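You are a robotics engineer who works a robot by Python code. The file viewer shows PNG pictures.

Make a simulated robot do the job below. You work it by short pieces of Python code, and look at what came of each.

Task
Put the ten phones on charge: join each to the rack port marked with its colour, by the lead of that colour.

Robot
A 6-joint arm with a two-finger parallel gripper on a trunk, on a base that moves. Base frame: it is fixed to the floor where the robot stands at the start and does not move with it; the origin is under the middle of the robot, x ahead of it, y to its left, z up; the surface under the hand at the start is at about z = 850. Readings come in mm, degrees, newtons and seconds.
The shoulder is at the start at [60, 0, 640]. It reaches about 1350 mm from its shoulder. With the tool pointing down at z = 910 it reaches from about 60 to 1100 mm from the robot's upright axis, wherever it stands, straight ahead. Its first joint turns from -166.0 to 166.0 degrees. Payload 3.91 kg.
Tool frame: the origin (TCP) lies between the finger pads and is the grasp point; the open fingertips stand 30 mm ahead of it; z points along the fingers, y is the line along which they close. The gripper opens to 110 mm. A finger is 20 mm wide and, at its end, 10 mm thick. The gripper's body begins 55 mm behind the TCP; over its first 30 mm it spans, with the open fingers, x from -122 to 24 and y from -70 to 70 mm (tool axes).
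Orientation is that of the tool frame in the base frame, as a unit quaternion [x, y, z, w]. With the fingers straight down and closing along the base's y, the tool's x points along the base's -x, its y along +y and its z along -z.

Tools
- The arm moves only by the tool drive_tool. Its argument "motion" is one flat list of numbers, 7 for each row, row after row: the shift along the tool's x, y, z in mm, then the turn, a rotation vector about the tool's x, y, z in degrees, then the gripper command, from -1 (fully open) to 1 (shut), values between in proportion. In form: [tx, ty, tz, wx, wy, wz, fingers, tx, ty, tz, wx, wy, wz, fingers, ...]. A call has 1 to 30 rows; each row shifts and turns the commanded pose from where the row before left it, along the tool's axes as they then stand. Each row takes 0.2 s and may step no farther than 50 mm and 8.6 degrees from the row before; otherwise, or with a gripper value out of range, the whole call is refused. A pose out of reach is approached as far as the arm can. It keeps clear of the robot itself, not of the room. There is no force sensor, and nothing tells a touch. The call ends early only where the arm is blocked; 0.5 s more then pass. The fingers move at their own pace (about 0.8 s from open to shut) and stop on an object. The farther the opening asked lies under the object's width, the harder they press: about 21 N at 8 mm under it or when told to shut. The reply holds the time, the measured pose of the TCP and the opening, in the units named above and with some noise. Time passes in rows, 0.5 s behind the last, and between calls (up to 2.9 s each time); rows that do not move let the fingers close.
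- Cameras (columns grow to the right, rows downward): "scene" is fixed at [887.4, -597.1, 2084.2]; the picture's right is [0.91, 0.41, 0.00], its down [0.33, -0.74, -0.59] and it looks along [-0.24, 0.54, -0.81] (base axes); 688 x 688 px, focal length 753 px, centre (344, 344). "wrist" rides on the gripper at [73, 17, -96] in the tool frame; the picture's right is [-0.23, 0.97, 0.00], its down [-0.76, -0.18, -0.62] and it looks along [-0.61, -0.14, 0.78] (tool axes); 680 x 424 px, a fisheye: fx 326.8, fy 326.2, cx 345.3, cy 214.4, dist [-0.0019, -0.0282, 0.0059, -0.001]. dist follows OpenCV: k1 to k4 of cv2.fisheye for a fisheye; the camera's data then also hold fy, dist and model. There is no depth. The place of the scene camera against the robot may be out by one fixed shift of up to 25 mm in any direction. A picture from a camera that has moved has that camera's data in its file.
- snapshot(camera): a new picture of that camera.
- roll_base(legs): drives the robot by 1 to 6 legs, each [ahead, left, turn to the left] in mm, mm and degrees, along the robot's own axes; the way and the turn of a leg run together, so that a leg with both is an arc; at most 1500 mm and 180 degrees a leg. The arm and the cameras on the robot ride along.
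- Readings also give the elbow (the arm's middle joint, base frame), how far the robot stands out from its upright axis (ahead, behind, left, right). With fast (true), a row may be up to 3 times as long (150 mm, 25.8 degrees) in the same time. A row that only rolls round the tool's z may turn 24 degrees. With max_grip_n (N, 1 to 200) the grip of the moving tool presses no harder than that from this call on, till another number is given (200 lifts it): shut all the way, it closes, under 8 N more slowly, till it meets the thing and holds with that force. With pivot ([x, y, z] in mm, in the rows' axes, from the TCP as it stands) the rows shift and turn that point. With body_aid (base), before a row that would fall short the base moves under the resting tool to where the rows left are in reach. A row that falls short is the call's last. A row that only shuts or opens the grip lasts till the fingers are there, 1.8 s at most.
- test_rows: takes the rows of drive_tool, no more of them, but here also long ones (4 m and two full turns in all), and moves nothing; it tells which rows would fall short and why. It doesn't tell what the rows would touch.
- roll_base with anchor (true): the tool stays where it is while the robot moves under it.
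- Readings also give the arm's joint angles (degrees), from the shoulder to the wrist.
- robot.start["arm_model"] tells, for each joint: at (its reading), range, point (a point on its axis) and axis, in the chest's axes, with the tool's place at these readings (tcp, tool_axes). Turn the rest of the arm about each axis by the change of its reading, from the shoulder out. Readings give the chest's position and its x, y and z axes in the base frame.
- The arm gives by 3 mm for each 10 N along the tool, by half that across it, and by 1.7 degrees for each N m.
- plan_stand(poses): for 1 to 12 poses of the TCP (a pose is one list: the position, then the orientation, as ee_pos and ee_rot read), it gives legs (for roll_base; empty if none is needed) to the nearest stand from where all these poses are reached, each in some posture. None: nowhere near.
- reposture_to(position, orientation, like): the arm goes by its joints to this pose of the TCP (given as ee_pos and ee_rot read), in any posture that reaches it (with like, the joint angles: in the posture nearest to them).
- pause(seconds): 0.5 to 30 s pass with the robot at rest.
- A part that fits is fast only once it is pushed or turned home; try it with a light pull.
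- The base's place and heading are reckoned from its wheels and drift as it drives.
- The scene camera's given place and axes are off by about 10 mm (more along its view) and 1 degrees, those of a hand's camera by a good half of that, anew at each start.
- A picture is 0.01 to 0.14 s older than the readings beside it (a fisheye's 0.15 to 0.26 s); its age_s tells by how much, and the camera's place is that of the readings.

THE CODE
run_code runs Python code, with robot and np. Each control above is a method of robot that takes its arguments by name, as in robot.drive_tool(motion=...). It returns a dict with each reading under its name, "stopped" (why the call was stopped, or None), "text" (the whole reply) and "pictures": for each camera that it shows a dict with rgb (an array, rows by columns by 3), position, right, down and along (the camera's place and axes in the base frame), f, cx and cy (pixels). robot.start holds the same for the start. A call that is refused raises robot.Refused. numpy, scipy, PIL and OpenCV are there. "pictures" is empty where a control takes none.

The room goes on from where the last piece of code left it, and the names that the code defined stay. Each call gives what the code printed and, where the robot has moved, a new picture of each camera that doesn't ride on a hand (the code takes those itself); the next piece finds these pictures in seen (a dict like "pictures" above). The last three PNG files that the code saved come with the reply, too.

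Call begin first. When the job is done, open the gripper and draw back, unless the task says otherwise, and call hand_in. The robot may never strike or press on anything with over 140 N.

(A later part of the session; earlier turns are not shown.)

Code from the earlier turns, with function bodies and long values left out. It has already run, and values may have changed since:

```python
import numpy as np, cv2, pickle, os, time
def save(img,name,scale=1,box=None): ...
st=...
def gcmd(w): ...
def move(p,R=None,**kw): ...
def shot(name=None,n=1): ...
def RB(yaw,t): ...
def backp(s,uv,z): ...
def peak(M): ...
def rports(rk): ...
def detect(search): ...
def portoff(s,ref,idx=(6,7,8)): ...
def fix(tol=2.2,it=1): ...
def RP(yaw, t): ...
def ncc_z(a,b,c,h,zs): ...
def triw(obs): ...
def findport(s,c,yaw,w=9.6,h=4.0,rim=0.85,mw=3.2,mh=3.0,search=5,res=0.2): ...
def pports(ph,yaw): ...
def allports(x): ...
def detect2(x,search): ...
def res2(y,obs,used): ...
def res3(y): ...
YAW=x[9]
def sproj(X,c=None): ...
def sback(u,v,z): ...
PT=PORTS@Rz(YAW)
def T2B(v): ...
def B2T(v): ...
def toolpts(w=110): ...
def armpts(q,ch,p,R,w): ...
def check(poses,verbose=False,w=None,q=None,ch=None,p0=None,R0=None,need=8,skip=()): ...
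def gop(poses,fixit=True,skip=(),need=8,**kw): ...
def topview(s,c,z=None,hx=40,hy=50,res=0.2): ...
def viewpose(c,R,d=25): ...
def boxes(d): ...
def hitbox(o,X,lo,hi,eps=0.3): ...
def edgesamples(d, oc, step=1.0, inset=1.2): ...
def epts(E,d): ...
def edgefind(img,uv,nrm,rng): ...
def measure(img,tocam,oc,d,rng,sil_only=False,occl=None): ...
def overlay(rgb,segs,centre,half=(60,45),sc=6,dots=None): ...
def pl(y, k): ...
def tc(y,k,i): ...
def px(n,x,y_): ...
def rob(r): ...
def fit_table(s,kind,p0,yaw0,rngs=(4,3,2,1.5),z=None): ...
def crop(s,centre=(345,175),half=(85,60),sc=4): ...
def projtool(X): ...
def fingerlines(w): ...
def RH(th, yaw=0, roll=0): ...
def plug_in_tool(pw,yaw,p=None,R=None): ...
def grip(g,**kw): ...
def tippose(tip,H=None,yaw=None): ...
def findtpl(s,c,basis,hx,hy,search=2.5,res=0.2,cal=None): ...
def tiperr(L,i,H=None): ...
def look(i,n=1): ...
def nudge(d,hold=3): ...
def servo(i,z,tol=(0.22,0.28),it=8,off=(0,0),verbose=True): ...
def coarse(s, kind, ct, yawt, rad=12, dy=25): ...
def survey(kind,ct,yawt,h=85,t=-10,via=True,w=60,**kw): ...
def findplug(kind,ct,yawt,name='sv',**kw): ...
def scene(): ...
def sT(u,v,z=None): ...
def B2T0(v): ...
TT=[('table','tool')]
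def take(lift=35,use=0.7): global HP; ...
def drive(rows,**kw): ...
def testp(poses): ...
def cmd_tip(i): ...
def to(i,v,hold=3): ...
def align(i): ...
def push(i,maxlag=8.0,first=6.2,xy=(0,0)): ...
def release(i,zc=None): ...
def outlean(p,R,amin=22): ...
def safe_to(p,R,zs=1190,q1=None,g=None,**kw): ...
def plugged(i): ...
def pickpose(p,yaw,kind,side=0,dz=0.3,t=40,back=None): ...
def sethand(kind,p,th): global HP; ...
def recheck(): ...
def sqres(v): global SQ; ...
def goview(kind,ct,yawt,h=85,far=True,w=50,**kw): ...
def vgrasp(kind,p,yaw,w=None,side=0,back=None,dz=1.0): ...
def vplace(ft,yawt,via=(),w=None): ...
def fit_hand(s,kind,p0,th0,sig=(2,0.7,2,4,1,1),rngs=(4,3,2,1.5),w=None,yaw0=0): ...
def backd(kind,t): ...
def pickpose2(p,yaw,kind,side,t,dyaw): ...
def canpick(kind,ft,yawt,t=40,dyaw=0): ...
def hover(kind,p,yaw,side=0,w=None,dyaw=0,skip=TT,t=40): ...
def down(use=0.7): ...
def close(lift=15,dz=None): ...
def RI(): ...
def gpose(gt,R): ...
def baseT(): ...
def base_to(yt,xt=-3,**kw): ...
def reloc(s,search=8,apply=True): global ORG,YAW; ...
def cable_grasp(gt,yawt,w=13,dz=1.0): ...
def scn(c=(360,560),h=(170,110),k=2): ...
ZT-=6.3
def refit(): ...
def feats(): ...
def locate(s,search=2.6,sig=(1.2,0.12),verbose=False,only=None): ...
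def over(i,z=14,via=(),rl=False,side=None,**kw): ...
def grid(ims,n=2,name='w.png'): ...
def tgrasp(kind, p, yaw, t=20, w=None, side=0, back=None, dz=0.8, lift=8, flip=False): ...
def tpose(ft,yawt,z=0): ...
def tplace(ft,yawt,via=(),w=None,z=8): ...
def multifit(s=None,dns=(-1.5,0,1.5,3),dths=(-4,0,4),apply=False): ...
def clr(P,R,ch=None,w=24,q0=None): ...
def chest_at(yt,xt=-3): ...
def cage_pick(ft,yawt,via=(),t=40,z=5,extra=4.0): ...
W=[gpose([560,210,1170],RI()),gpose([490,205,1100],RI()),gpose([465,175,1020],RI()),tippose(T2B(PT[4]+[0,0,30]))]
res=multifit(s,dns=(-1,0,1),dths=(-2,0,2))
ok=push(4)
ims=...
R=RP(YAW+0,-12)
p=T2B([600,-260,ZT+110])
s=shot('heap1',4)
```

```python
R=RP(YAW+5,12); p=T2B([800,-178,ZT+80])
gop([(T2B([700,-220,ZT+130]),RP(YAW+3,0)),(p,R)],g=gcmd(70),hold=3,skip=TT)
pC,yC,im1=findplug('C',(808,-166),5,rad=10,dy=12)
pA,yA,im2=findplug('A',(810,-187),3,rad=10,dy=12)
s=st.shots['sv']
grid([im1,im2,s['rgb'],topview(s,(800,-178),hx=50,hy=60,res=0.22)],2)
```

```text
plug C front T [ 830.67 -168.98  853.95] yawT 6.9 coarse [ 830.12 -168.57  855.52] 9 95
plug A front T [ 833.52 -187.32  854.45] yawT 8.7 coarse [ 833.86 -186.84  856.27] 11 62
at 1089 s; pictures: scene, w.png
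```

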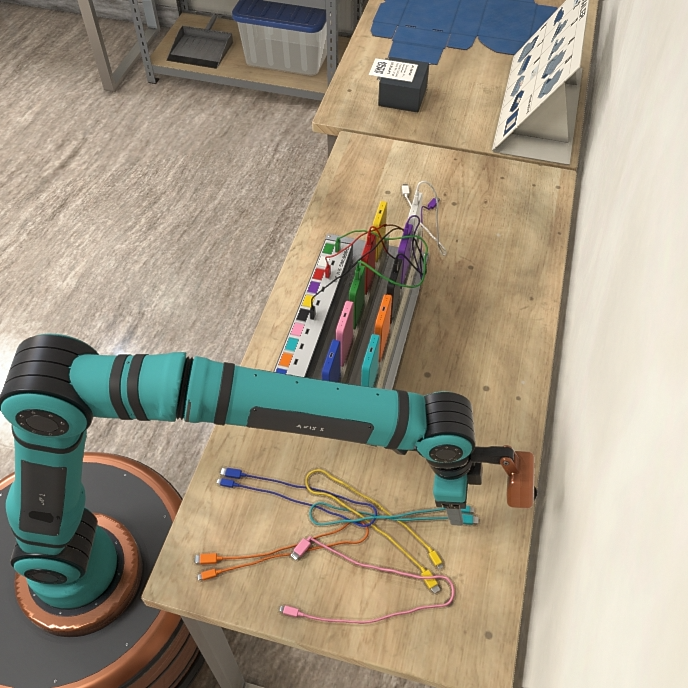

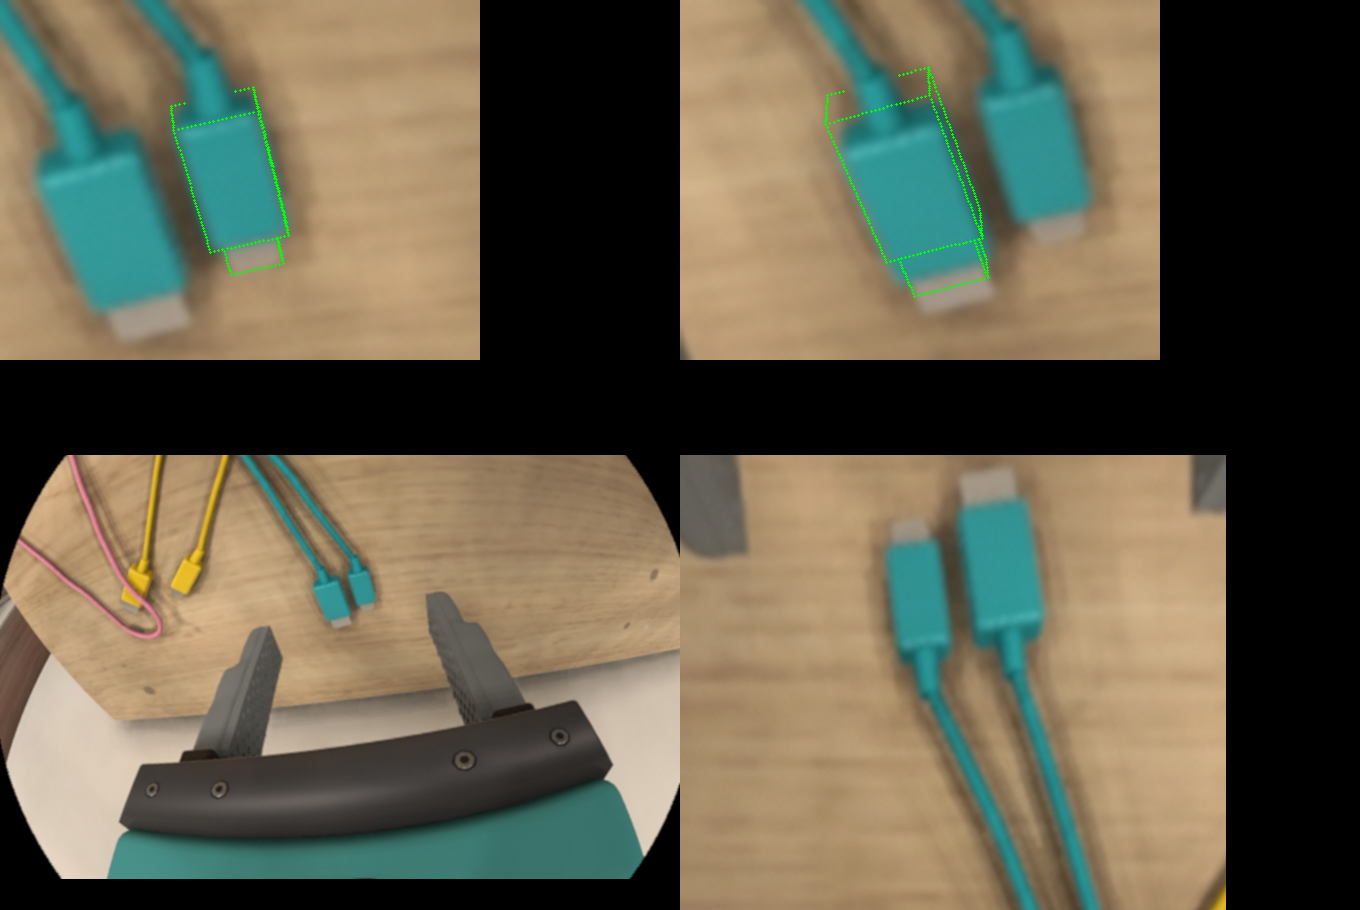

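```python
pA,yA,im2=fit_table(st.shots['sv'],'A',T2B([838.5,-186.5,0]),YAW+7); print(B2T(pA),yA-YAW)
ims=tgrasp('A',pA,yA,t=18,w=18,back=-12,dz=0.3,lift=3)
k=st.tg; gop([tpose((836,-214),-8,2)],skip=TT,step=8,hold=2); move(tpose((836,-214),-8,0.3)[0],hold=2); grip(gcmd(22)); move(st.p+[0,0,30],step=10)
gop([(T2B([805,-172,ZT+80]),RP(YAW+5,14))],g=gcmd(50),hold=3,skip=TT)
pC,yC,im1=findplug('C',(818,-170),6,rad=8,dy=12)
grid(ims+[im1,topview(st.shots['sv'],(800,-185),hx=50,hy=60,res=0.25)],2)
```

```text
[ 838.57 -186.72  854.45] 8.087288521996218
NOT OK margin 52.5 ikerr 0.0 jump 2.7 q end [-22.  15.  92.  -1.  55.   4.] j7 4.0 7.0 {('wall', 'tool'): -4.2, ('table', 'tool'): 11.6}
Traceback (most recent call last):
  File "code138", line 2, in <module>
    ims=tgrasp('A',pA,yA,t=18,w=18,back=-12,dz=0.3,lift=3)
  File "code116", line 6, in tgrasp
    gop([(P+[0,0,28],R),(P+[0,0,10],R)],g=gcmd(w),skip=TT,hold=3); a=crop(shot('cur'),(345,165),(68,45),4)
    ~~~^^^^^^^^^^^^^^^^^^^^^^^^^^^^^^^^^^^^^^^^^^^^^^^^^^^^^^^^^^
RuntimeError: path not ok
at 1089 s; pictures: none, as the robot has not moved
```

```python
ims=tgrasp('A',pA,yA,t=28,w=18,back=-13.3,dz=0.3,lift=3)
k=st.tg; gop([tpose((834,-214),-6,2)],skip=TT,step=8,hold=2); move(tpose((834,-214),-6,0.3)[0],hold=2); grip(gcmd(22)); move(st.p+[0,0,30],step=10)
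gop([(T2B([805,-172,ZT+80]),RP(YAW+5,14))],g=gcmd(50),hold=3,skip=TT)
pC,yC,im1=findplug('C',(818,-170),6,rad=8,dy=12)
grid(ims+[im1,topview(st.shots['sv'],(800,-185),hx=50,hy=60,res=0.25)],2)
```

```text
opening 11.2
plug C front T [ 831.36 -167.9   853.95] yawT 7.1 coarse [ 832.13 -168.11  855.52] 6 95
at 1100 s; pictures: scene, w.png
```

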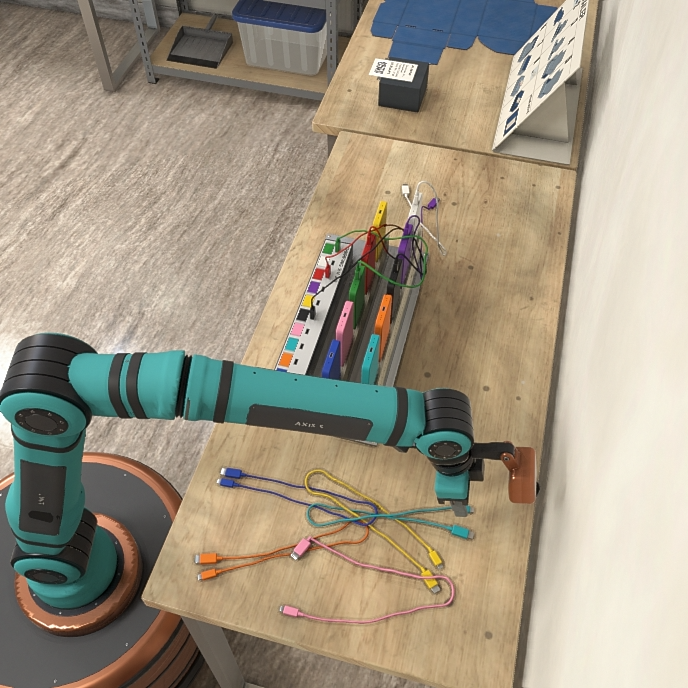

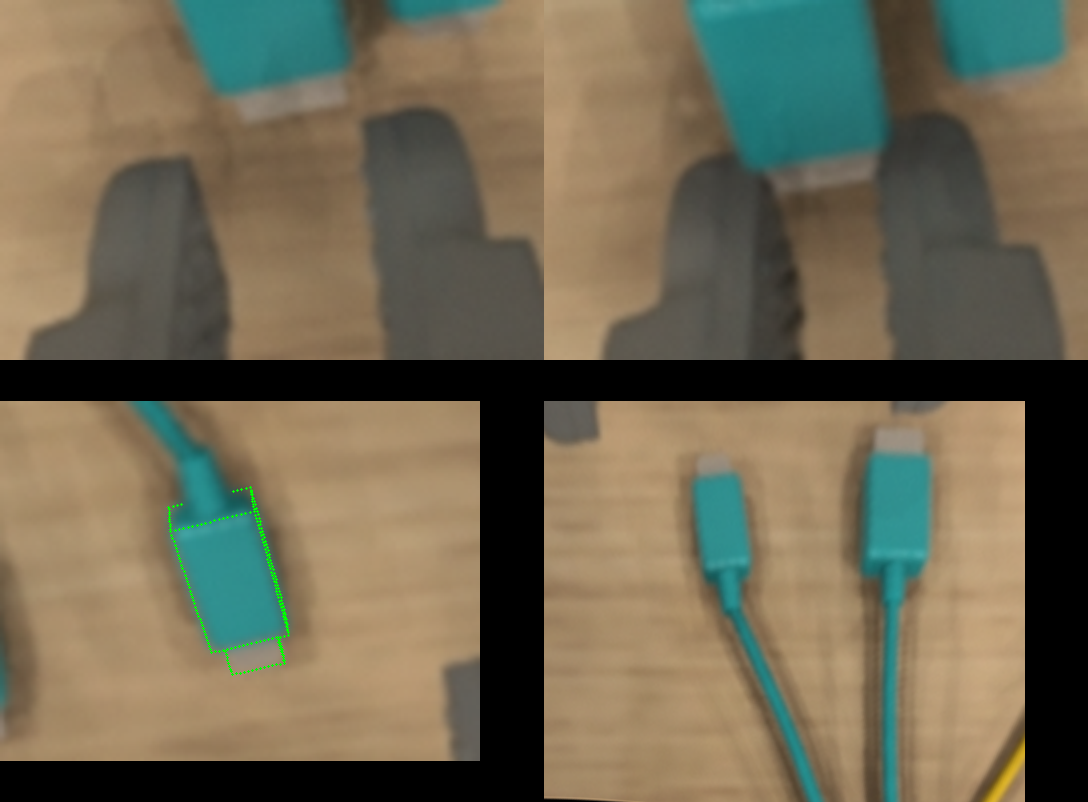

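```python
a=hover('C',pC,yC); b=down(); c=close(dz=float(np.clip(st.pick['gap']+0.3,2.0,3.0))); res=multifit(dns=(-1,0,1.5),dths=(-2,2))
grid([a,b,c,res[0]['im']],2)
```

```text
hover: plug seen off by [ 0.37  0.16 -0.77] yaw -0.5 read [-1.33 -0.2   0.59] [-24.2, 6.3, 0.0, 106.9, -9.6, 27.2, 14.1]
before closing: gap 1.3 [ 0.44 -0.73  1.    0.27 -1.01 -3.86]
opening 11.3 11.3 a 16.3 in hand [-0.   -0.1  -0.35 -2.13 -0.01 -0.06]
23.3 p [-4.47  0.01 38.37] th 46.9 a 16.3 n 3.8 [ 0.25 -0.06]
22.8 p [-4.44 -0.05 38.26] th 47.4 a 16.2 n 3.7 [ 0.07 -0.07]
19.2 p [-4.47 -0.21 38.33] th 50.6 a 16.5 n 2.8 [-0.01 -0.22]
15.2 p [-4.32  0.08 38.15] th 44.3 a 15.8 n 4.6 [ 0.22 -0.02]
11.6 p [-5.53 -0.07 36.89] th 51.7 a 16.5 n 4.2 [-0.06 -0.03]
at 1106 s; pictures: scene, w.png
```

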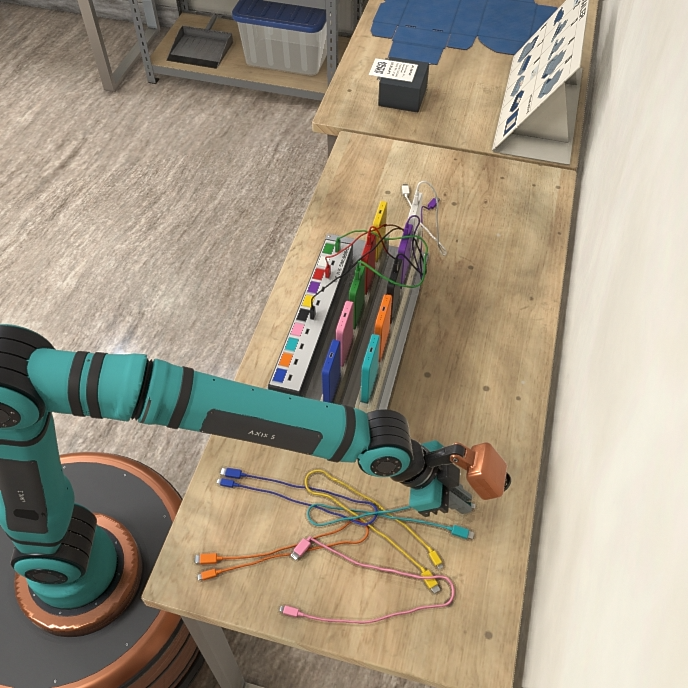

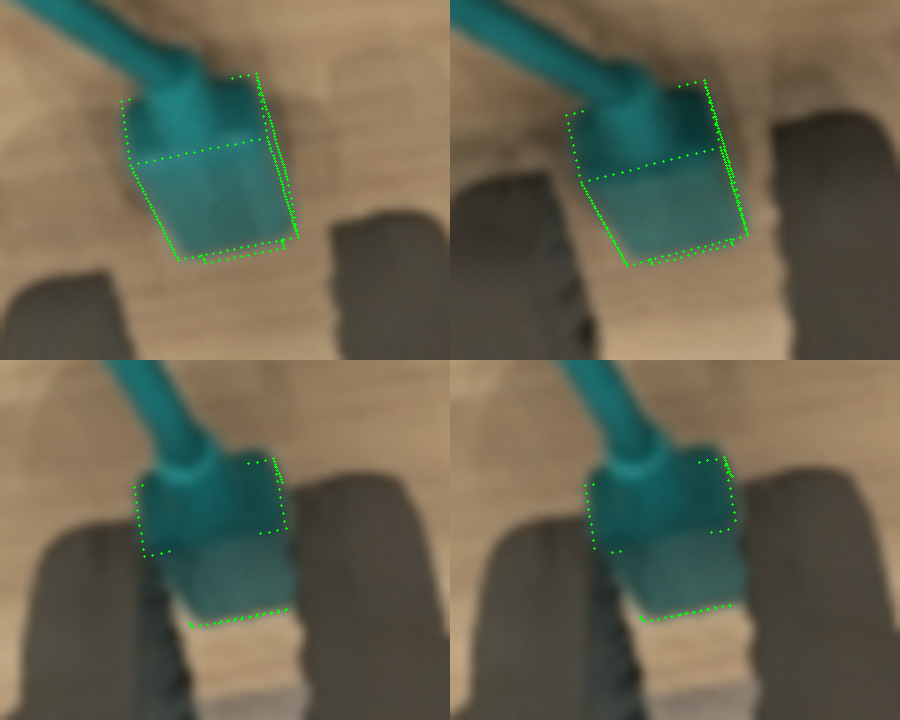

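```python
sethand('C',res[1]['p'],res[1]['th']+0.6)
y=YAW+7
gop([gpose([790,-175,960],RP(y,40)),gpose([700,-200,1080],RP(y,50)),gpose([640,-225,1170],RP(y,65))],skip=TT,step=20,hold=3)
a=scn((360,480),(170,130),2)
gop([gpose([645,-225,1260],RP(y,75))],step=15,hold=3)
b=scn((360,480),(170,130),2)
gop([gpose([660,-225,1330],RP(y,80))],step=12,hold=3)
c=scn((360,480),(170,130),2)
grid([a,b,c],2)
```

```text
at 1117 s; pictures: scene, w.png
```

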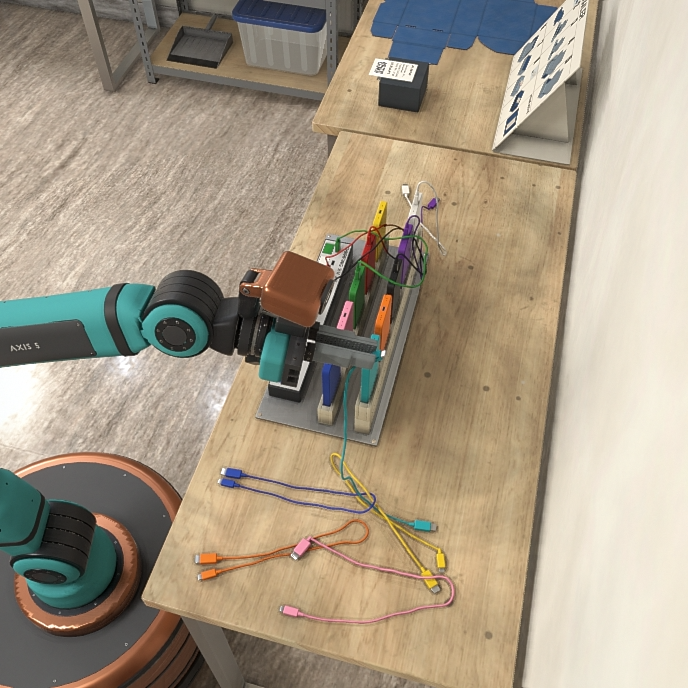

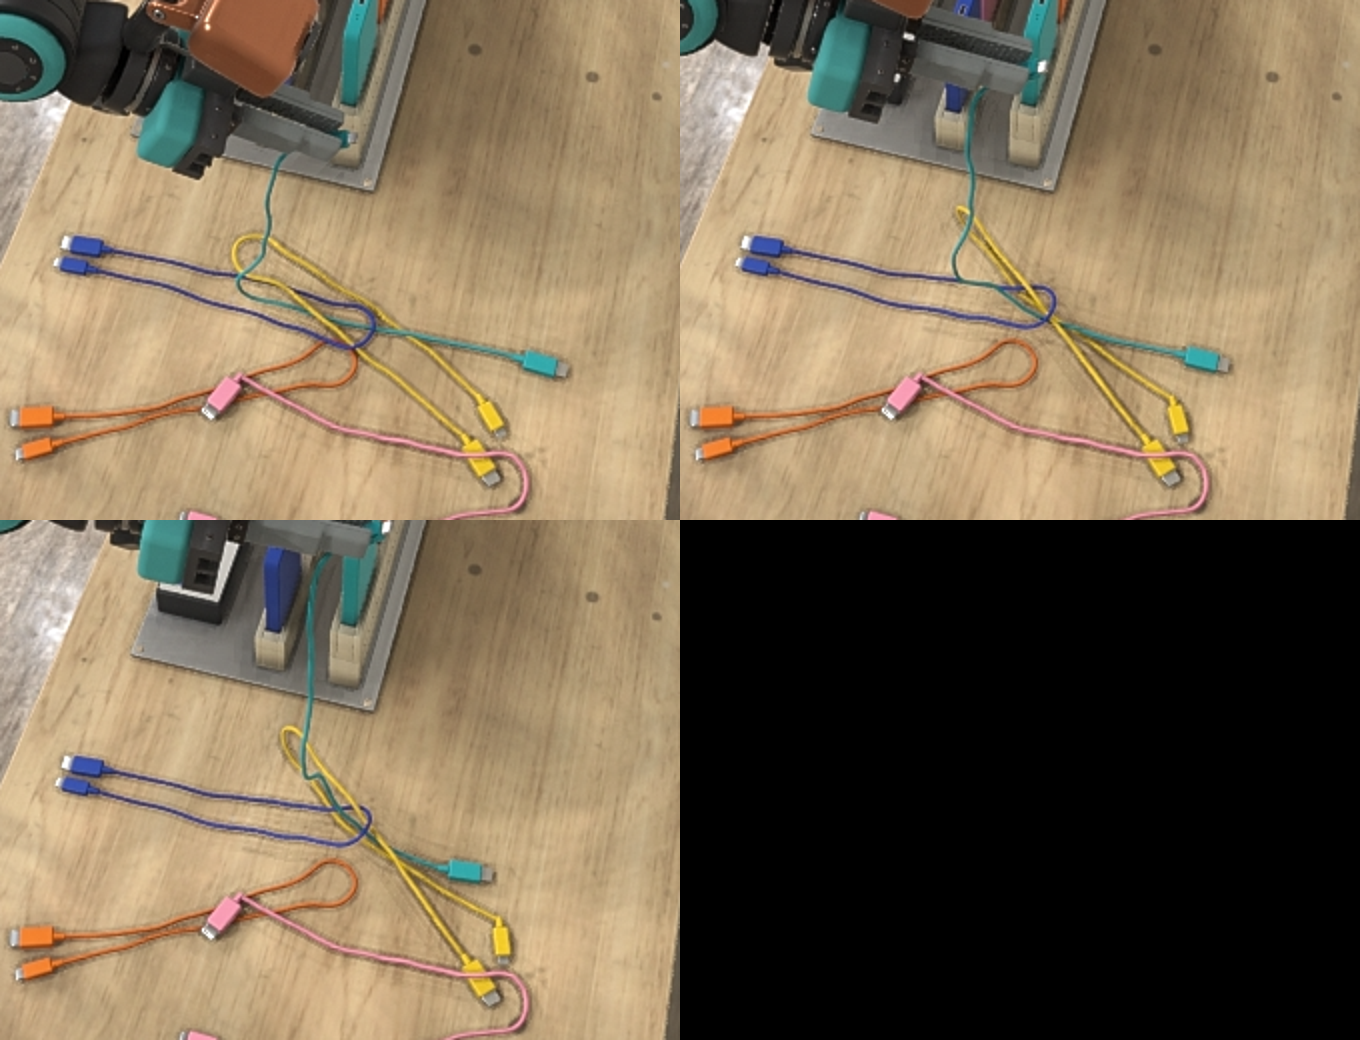

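```python
ims=[]
for g in ([680,-220,1370],[700,-215,1410],[705,-210,1450],[705,-205,1490]):
    gop([gpose(g,RP(y,84))],step=10,hold=4); ims.append(scn((370,490),(130,110),2))
grid(ims,2)
```

```text
at 1125 s; pictures: scene, w.png
```

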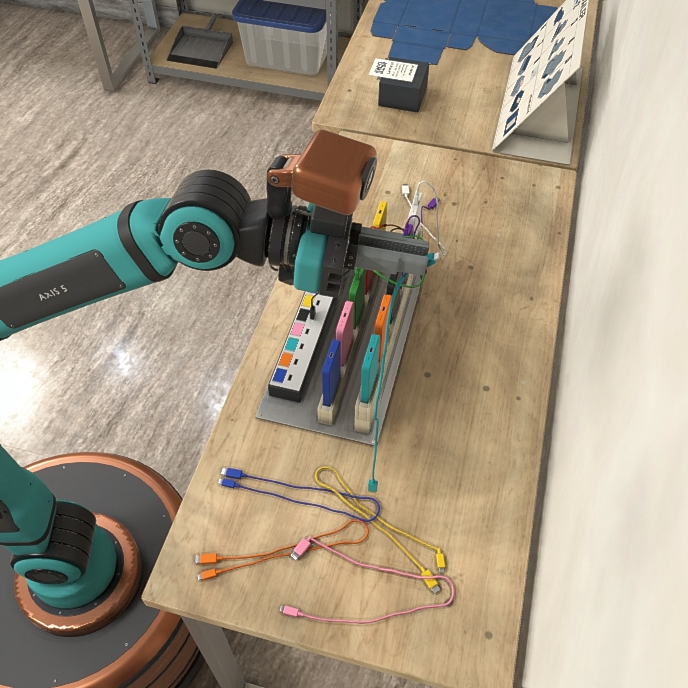

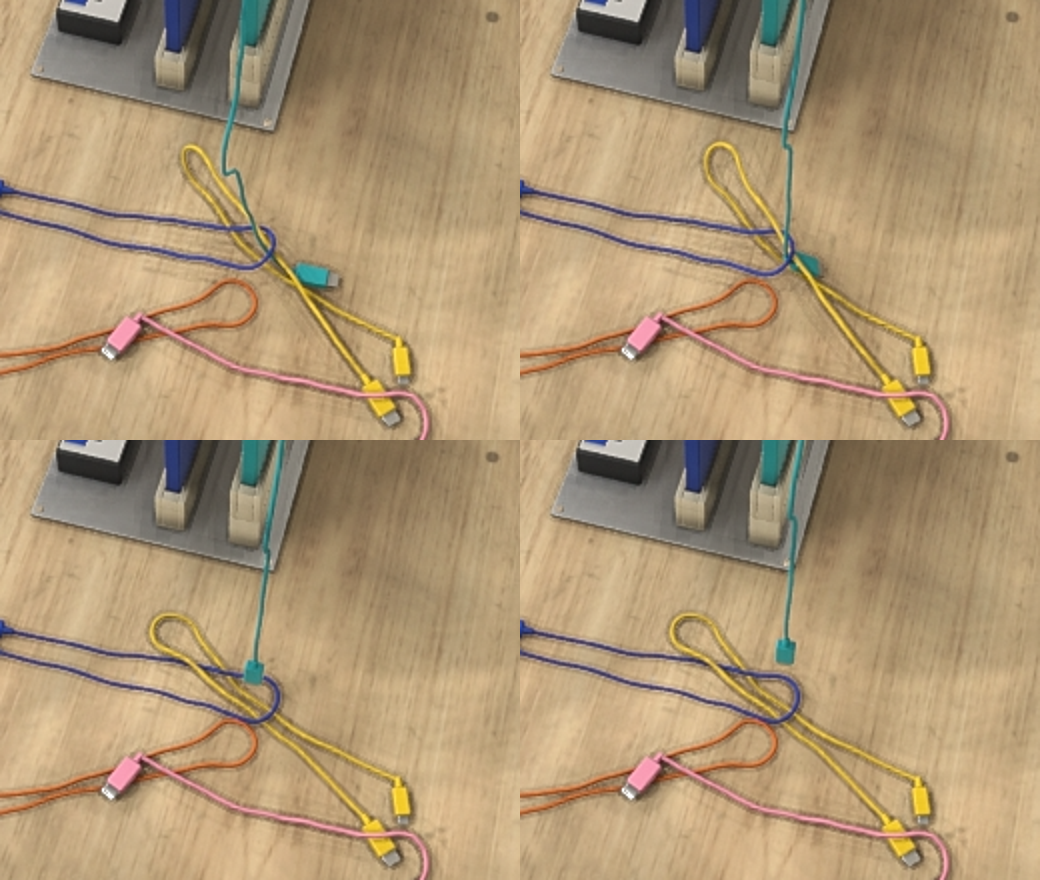

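```python
ims=[]
gop([gpose([800,-150,1470],RP(y,84)),gpose([905,-112,1455],RP(y,84))],step=10,hold=10); ims.append(scn((450,470),(100,80),3))
gop([gpose([900,-114,1425],RP(y,84)),gpose([870,-120,1405],RP(y,84)),gpose([820,-130,1385],RP(y,84))],step=8,hold=3); ims.append(scn((450,470),(100,80),3))
gop([gpose([760,-142,1345],RP(y,80)),gpose([700,-150,1290],RP(y,75))],step=10,hold=3); ims.append(scn((450,470),(100,80),3))
grid(ims,2)
```

```text
at 1143 s; pictures: scene, w.png
```

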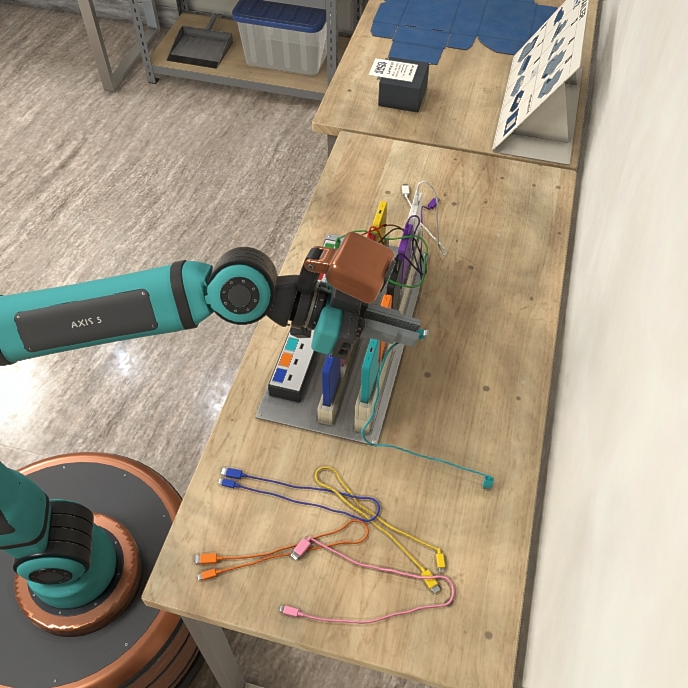

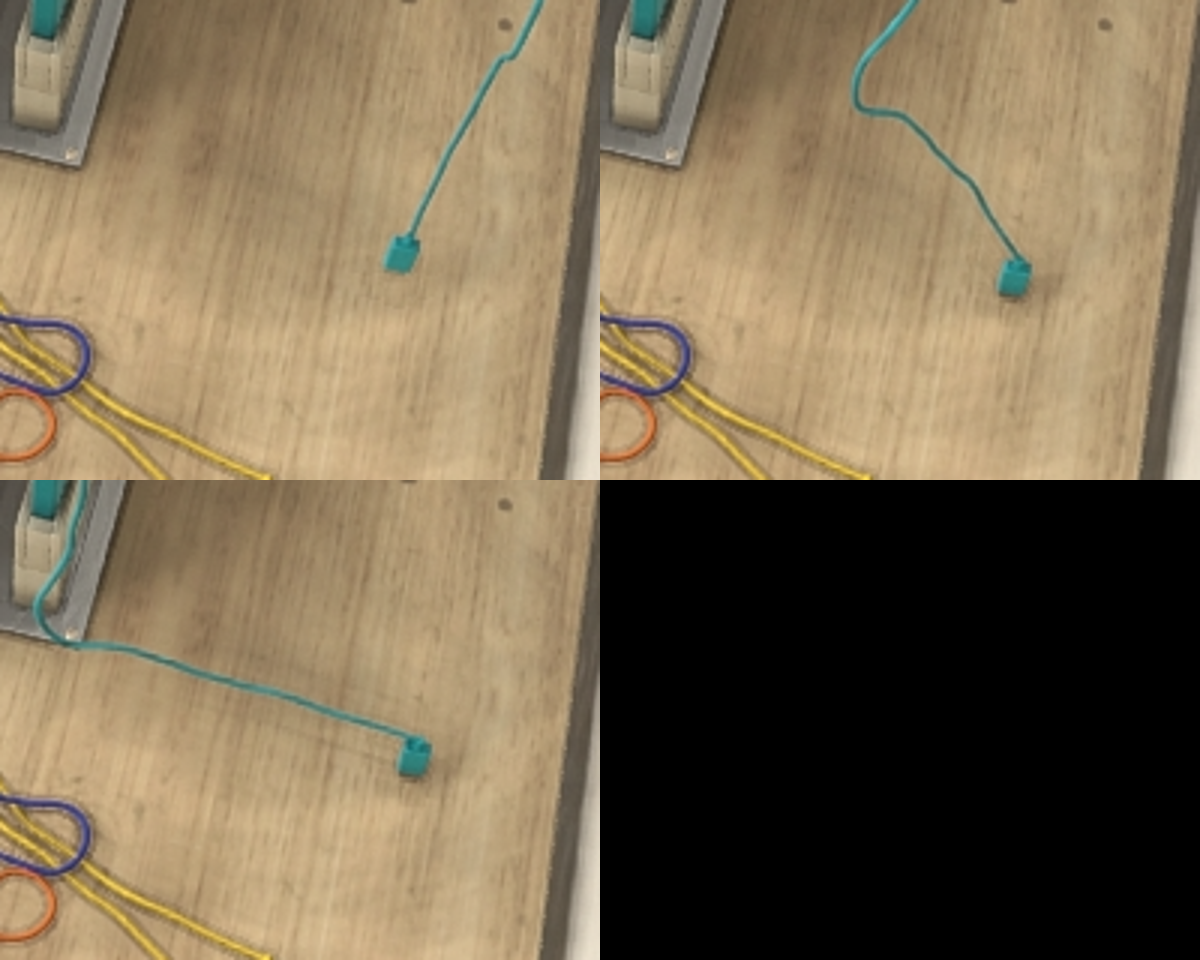

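```python
ims=[]
for g in ([620,-155,1290],[560,-160,1290],[510,-165,1290]):
    gop([gpose(g,RP(y,75))],step=8,hold=4); ims.append(scn((450,470),(100,80),3))
grid(ims,2)
```

```text
at 1154 s; pictures: scene, w.png
```

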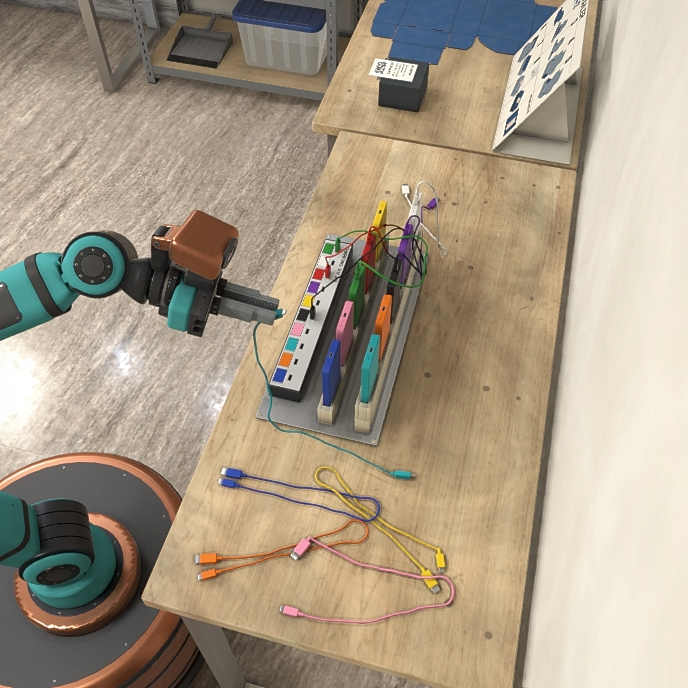

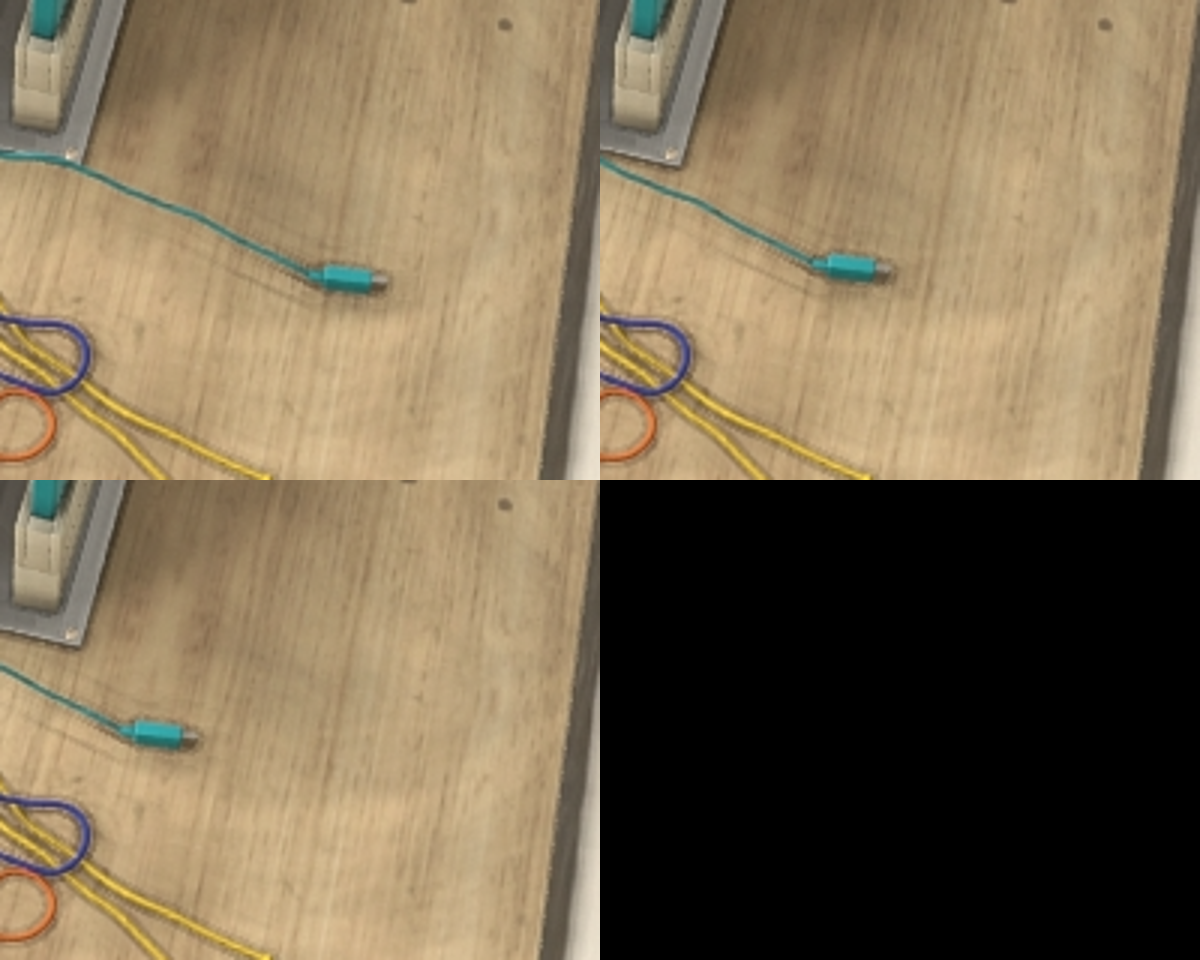

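```python
W=[gpose([660,-140,1280],RP(y,55)),gpose([735,-110,1220],RP(y,15)),gpose([735,-70,1190],RP(y+80,0)),gpose([720,-30,1180],RB(YAW-20,22)),gpose([660,-22,1150],RI()),gpose([612,-22,1115],RI())]
print(testp(W)); gop(W,step=22,hold=3)
s=shot('cur',3); res=multifit(s,dns=(-1,0,1),dths=(-2,0,2))
grid([s['rgb'],res[0]['im'],scn((400,440),(130,100),2)],2)
```

```text
every row is in reach
22.2 p [-5.04  0.25 38.07] th 46.6 a 16.5 n 4.5 [ 0.32 -0.06]
21.9 p [-4.94  0.15 37.92] th 48.5 a 16.4 n 4.0 [ 0.17 -0.06]
21.6 p [-5.07  0.17 38.13] th 52.1 a 16.9 n 2.8 [ 0.35 -0.35]
21.2 p [-4.97  0.19 37.93] th 46.6 a 16.3 n 4.5 [ 0.16 -0.05]
19.1 p [-5.01  0.01 37.95] th 52.4 a 16.7 n 2.9 [-0.01 -0.21]
at 1167 s; pictures: scene, w.png
```

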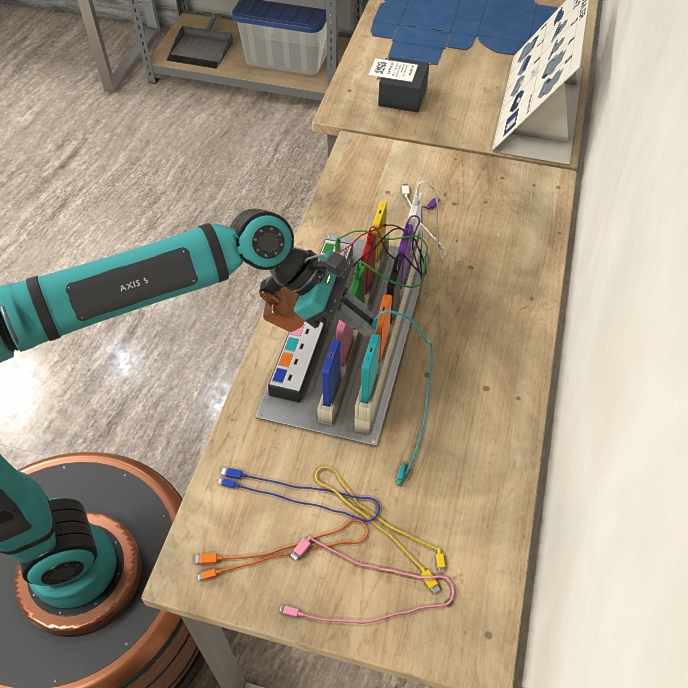

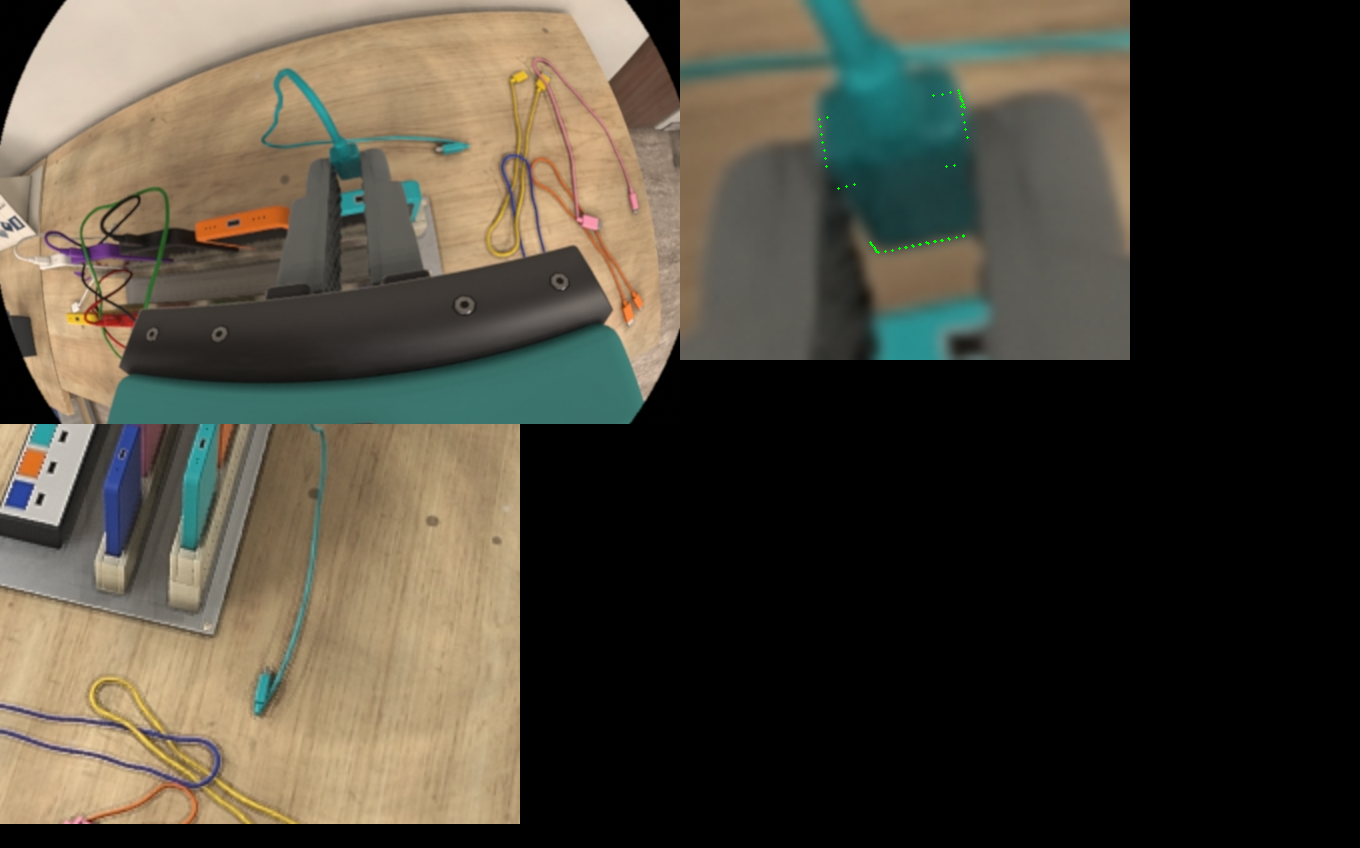

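```python
gop([gpose([640,-22,1110],RI())],hold=3)
s=shot('cur',4); res=multifit(s,dns=(-2,-1,0,1),dths=(-4,0,4,8))
grid([crop(s,(345,165),(45,36),7),res[0]['im'],crop(st.shots['held'],(345,165),(45,36),7),res[2]['im']],2); print(st.r['opening'])
```

```text
22.1 p [-5.05  0.25 38.14] th 46.5 a 16.5 n 4.4 [ 0.32 -0.03]
20.0 p [-5.04  0.21 38.11] th 51.9 a 16.8 n 2.9 [ 0.27 -0.21]
19.7 p [-4.98  0.06 37.97] th 49.7 a 16.6 n 3.6 [ 0.02 -0.12]
18.8 p [-5.1   0.16 38.18] th 52.5 a 17.0 n 2.7 [ 0.23 -0.31]
18.5 p [-5.05  0.14 38.07] th 51.7 a 16.8 n 3.0 [ 0.16 -0.18]
11.3
at 1169 s; pictures: scene, w.png
```

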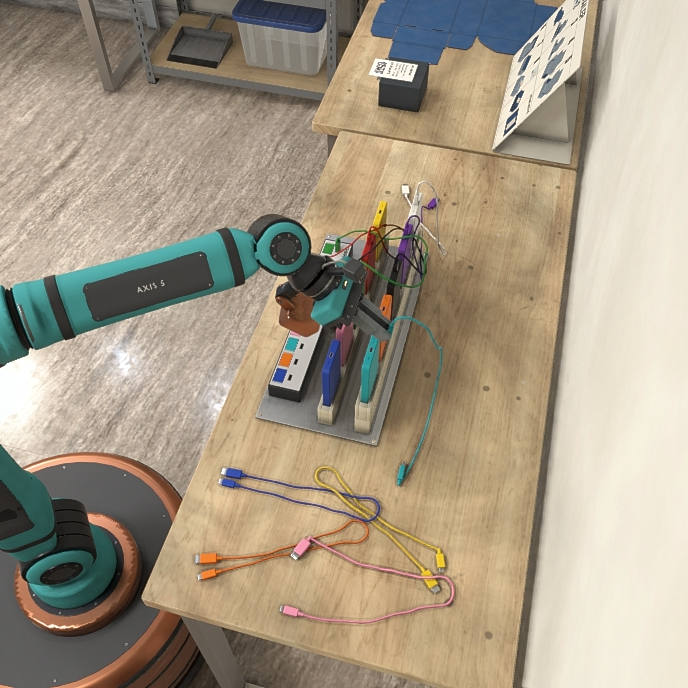

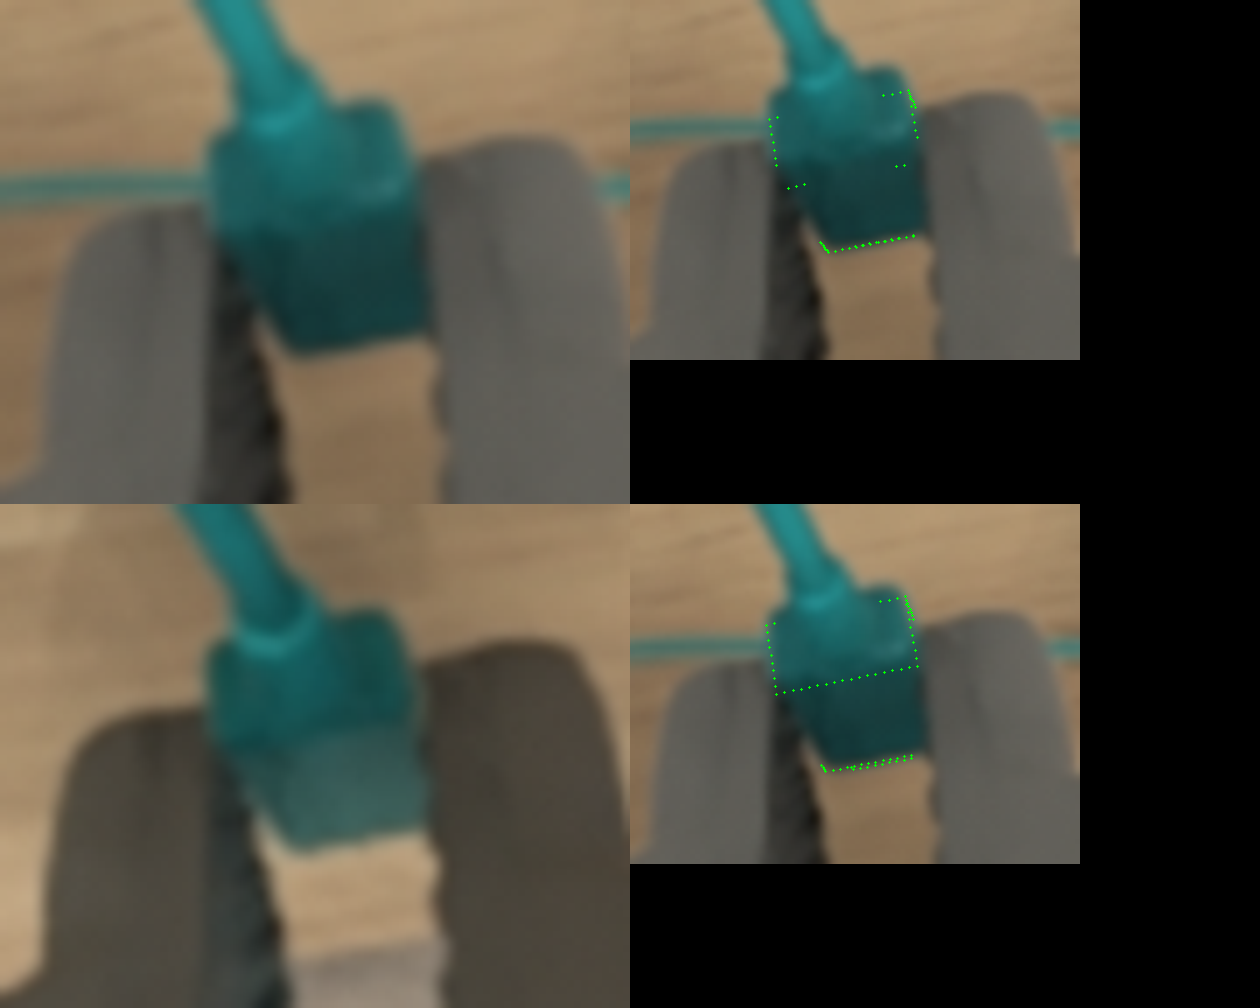

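```python
sethand('C',res[1]['p'],51.3)
ims=over(15,via=[gpose([612,-22,1105],RI())]); ok=push(15); ims.append(crop(st.s,(345,170),(60,45),5))
if ok: ims+=release(15); plugged(15)
grid(ims,2)
```

```text
aligned [0.18 0.48 2.32] sd [0.11 0.1  0.24] marks 4 0 scatter [0.37 0.28 0.34] rot [-0.03  0.13 -0.04]
['dot215-1', 'port16', 'dots16-1', 'dots16+1']
seated 0.8:(1.1 -3.4 -0.2) -0.7:(0.1 0.3 0.2) -2.2:(0.6 -0.1 -1.1) -3.7:(0.2 -0.1 -1.4) -5.2:(0.0 0.0 -2.5) -7.2:(-0.2 -0.4 -3.1) -9.2:(-0.5 -0.6 -5.6) -11.2:(-0.9 -0.3 -6.7) -13.2:(-1.0 -0.2 -6.9) -15.2:(-0.4 -0.0 -7.3)
at 1187 s; pictures: scene, w.png
```

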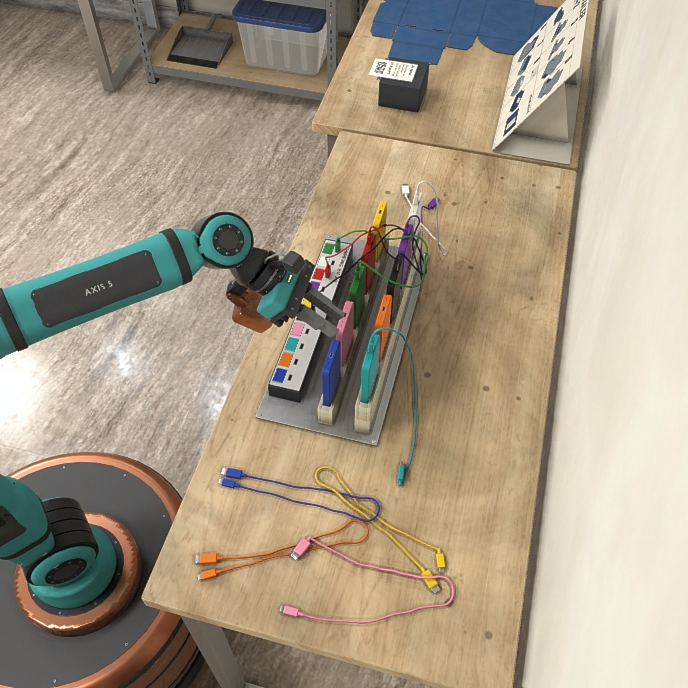

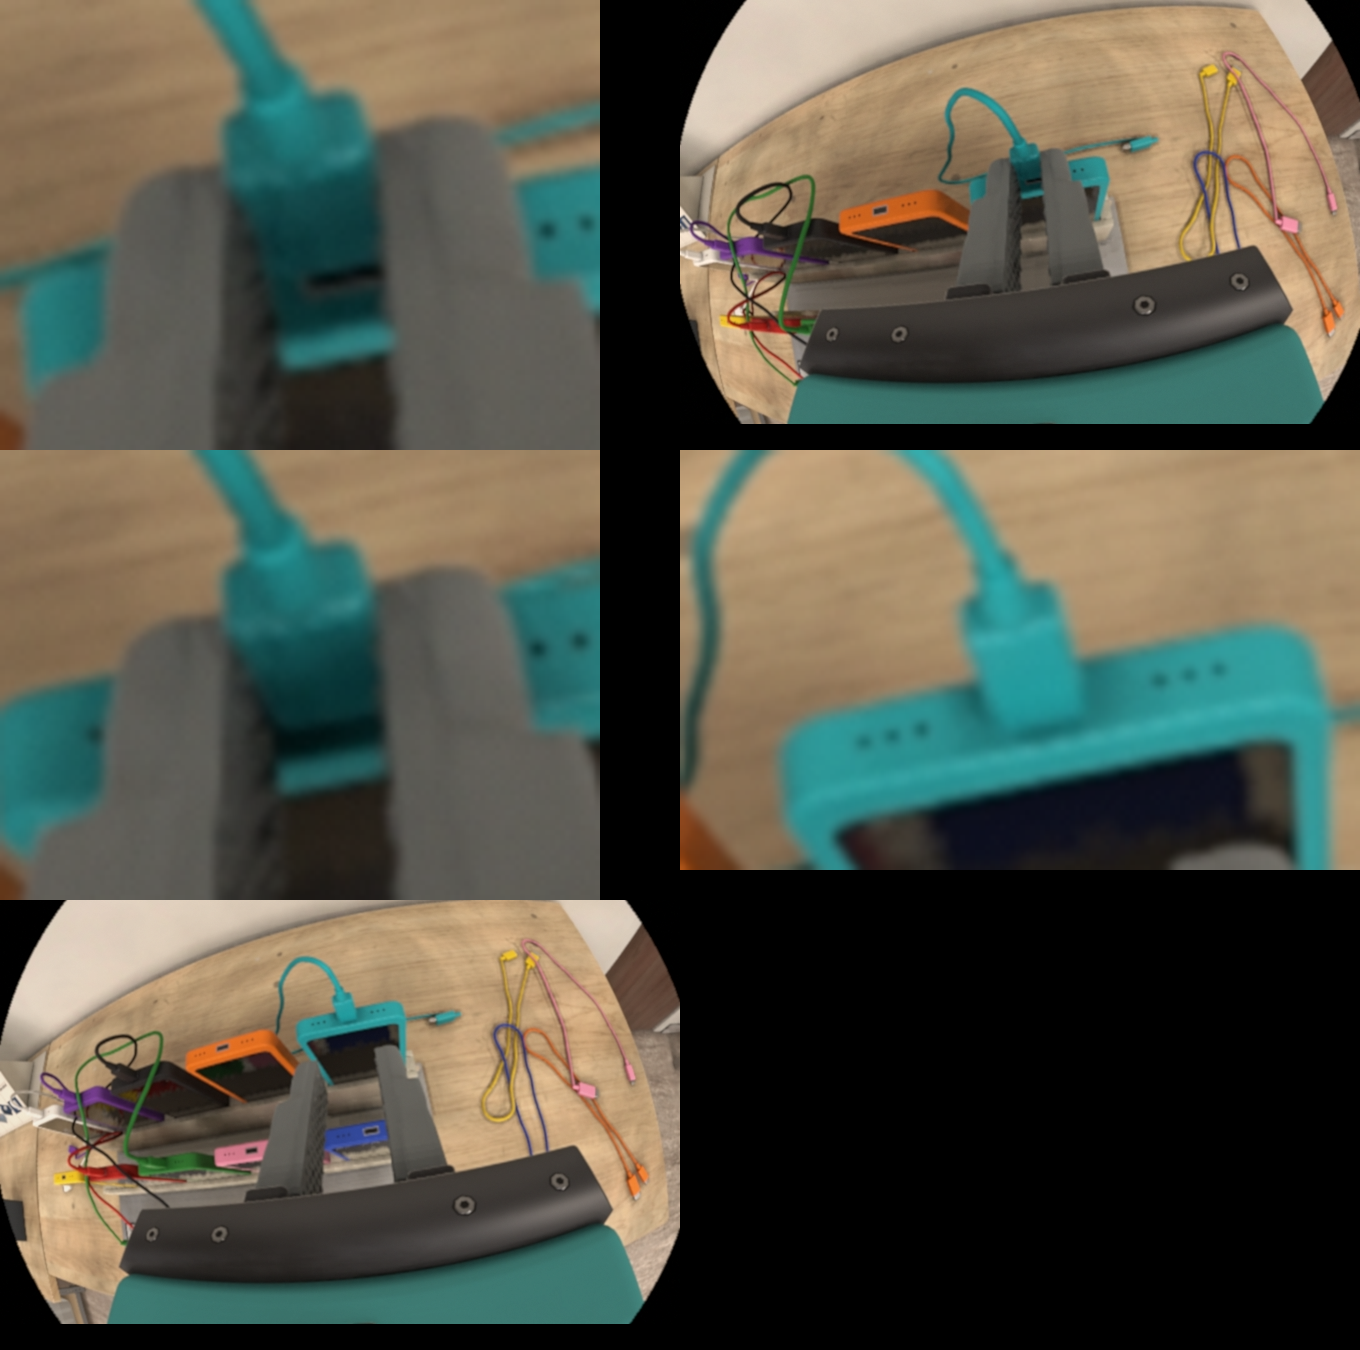

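```python
gop([(st.p+[0,0,70],RB(YAW,35))],g=gcmd(70))
print(sT(441,559),sT(402,473))
R=RP(YAW-60,0); p=T2B([720,-150,ZT+90])
safe_to(p,R,zs=1200,g=gcmd(70))
s1=shot('tealA',3)
gop([(T2B([790,-275,ZT+85]),RP(YAW-60,0))],hold=3,skip=TT)
pC,yC,im1=findplug('C',sT(441,558)[:2],-70,rad=14,dy=25)
s=st.shots['sv']
grid([topview(s1,(705,-125),hx=45,hy=60,res=0.2),im1,s['rgb'],topview(s,(770,-280),hx=60,hy=70,res=0.25)],2)
```

```text
[ 798.68 -266.96  854.8 ] [ 702.31 -129.67  854.8 ]
plug C front T [ 802.12 -282.94  853.95] yawT -71.4 coarse [ 802.04 -283.32  855.52] -71 94
at 1205 s; pictures: scene, w.png
```

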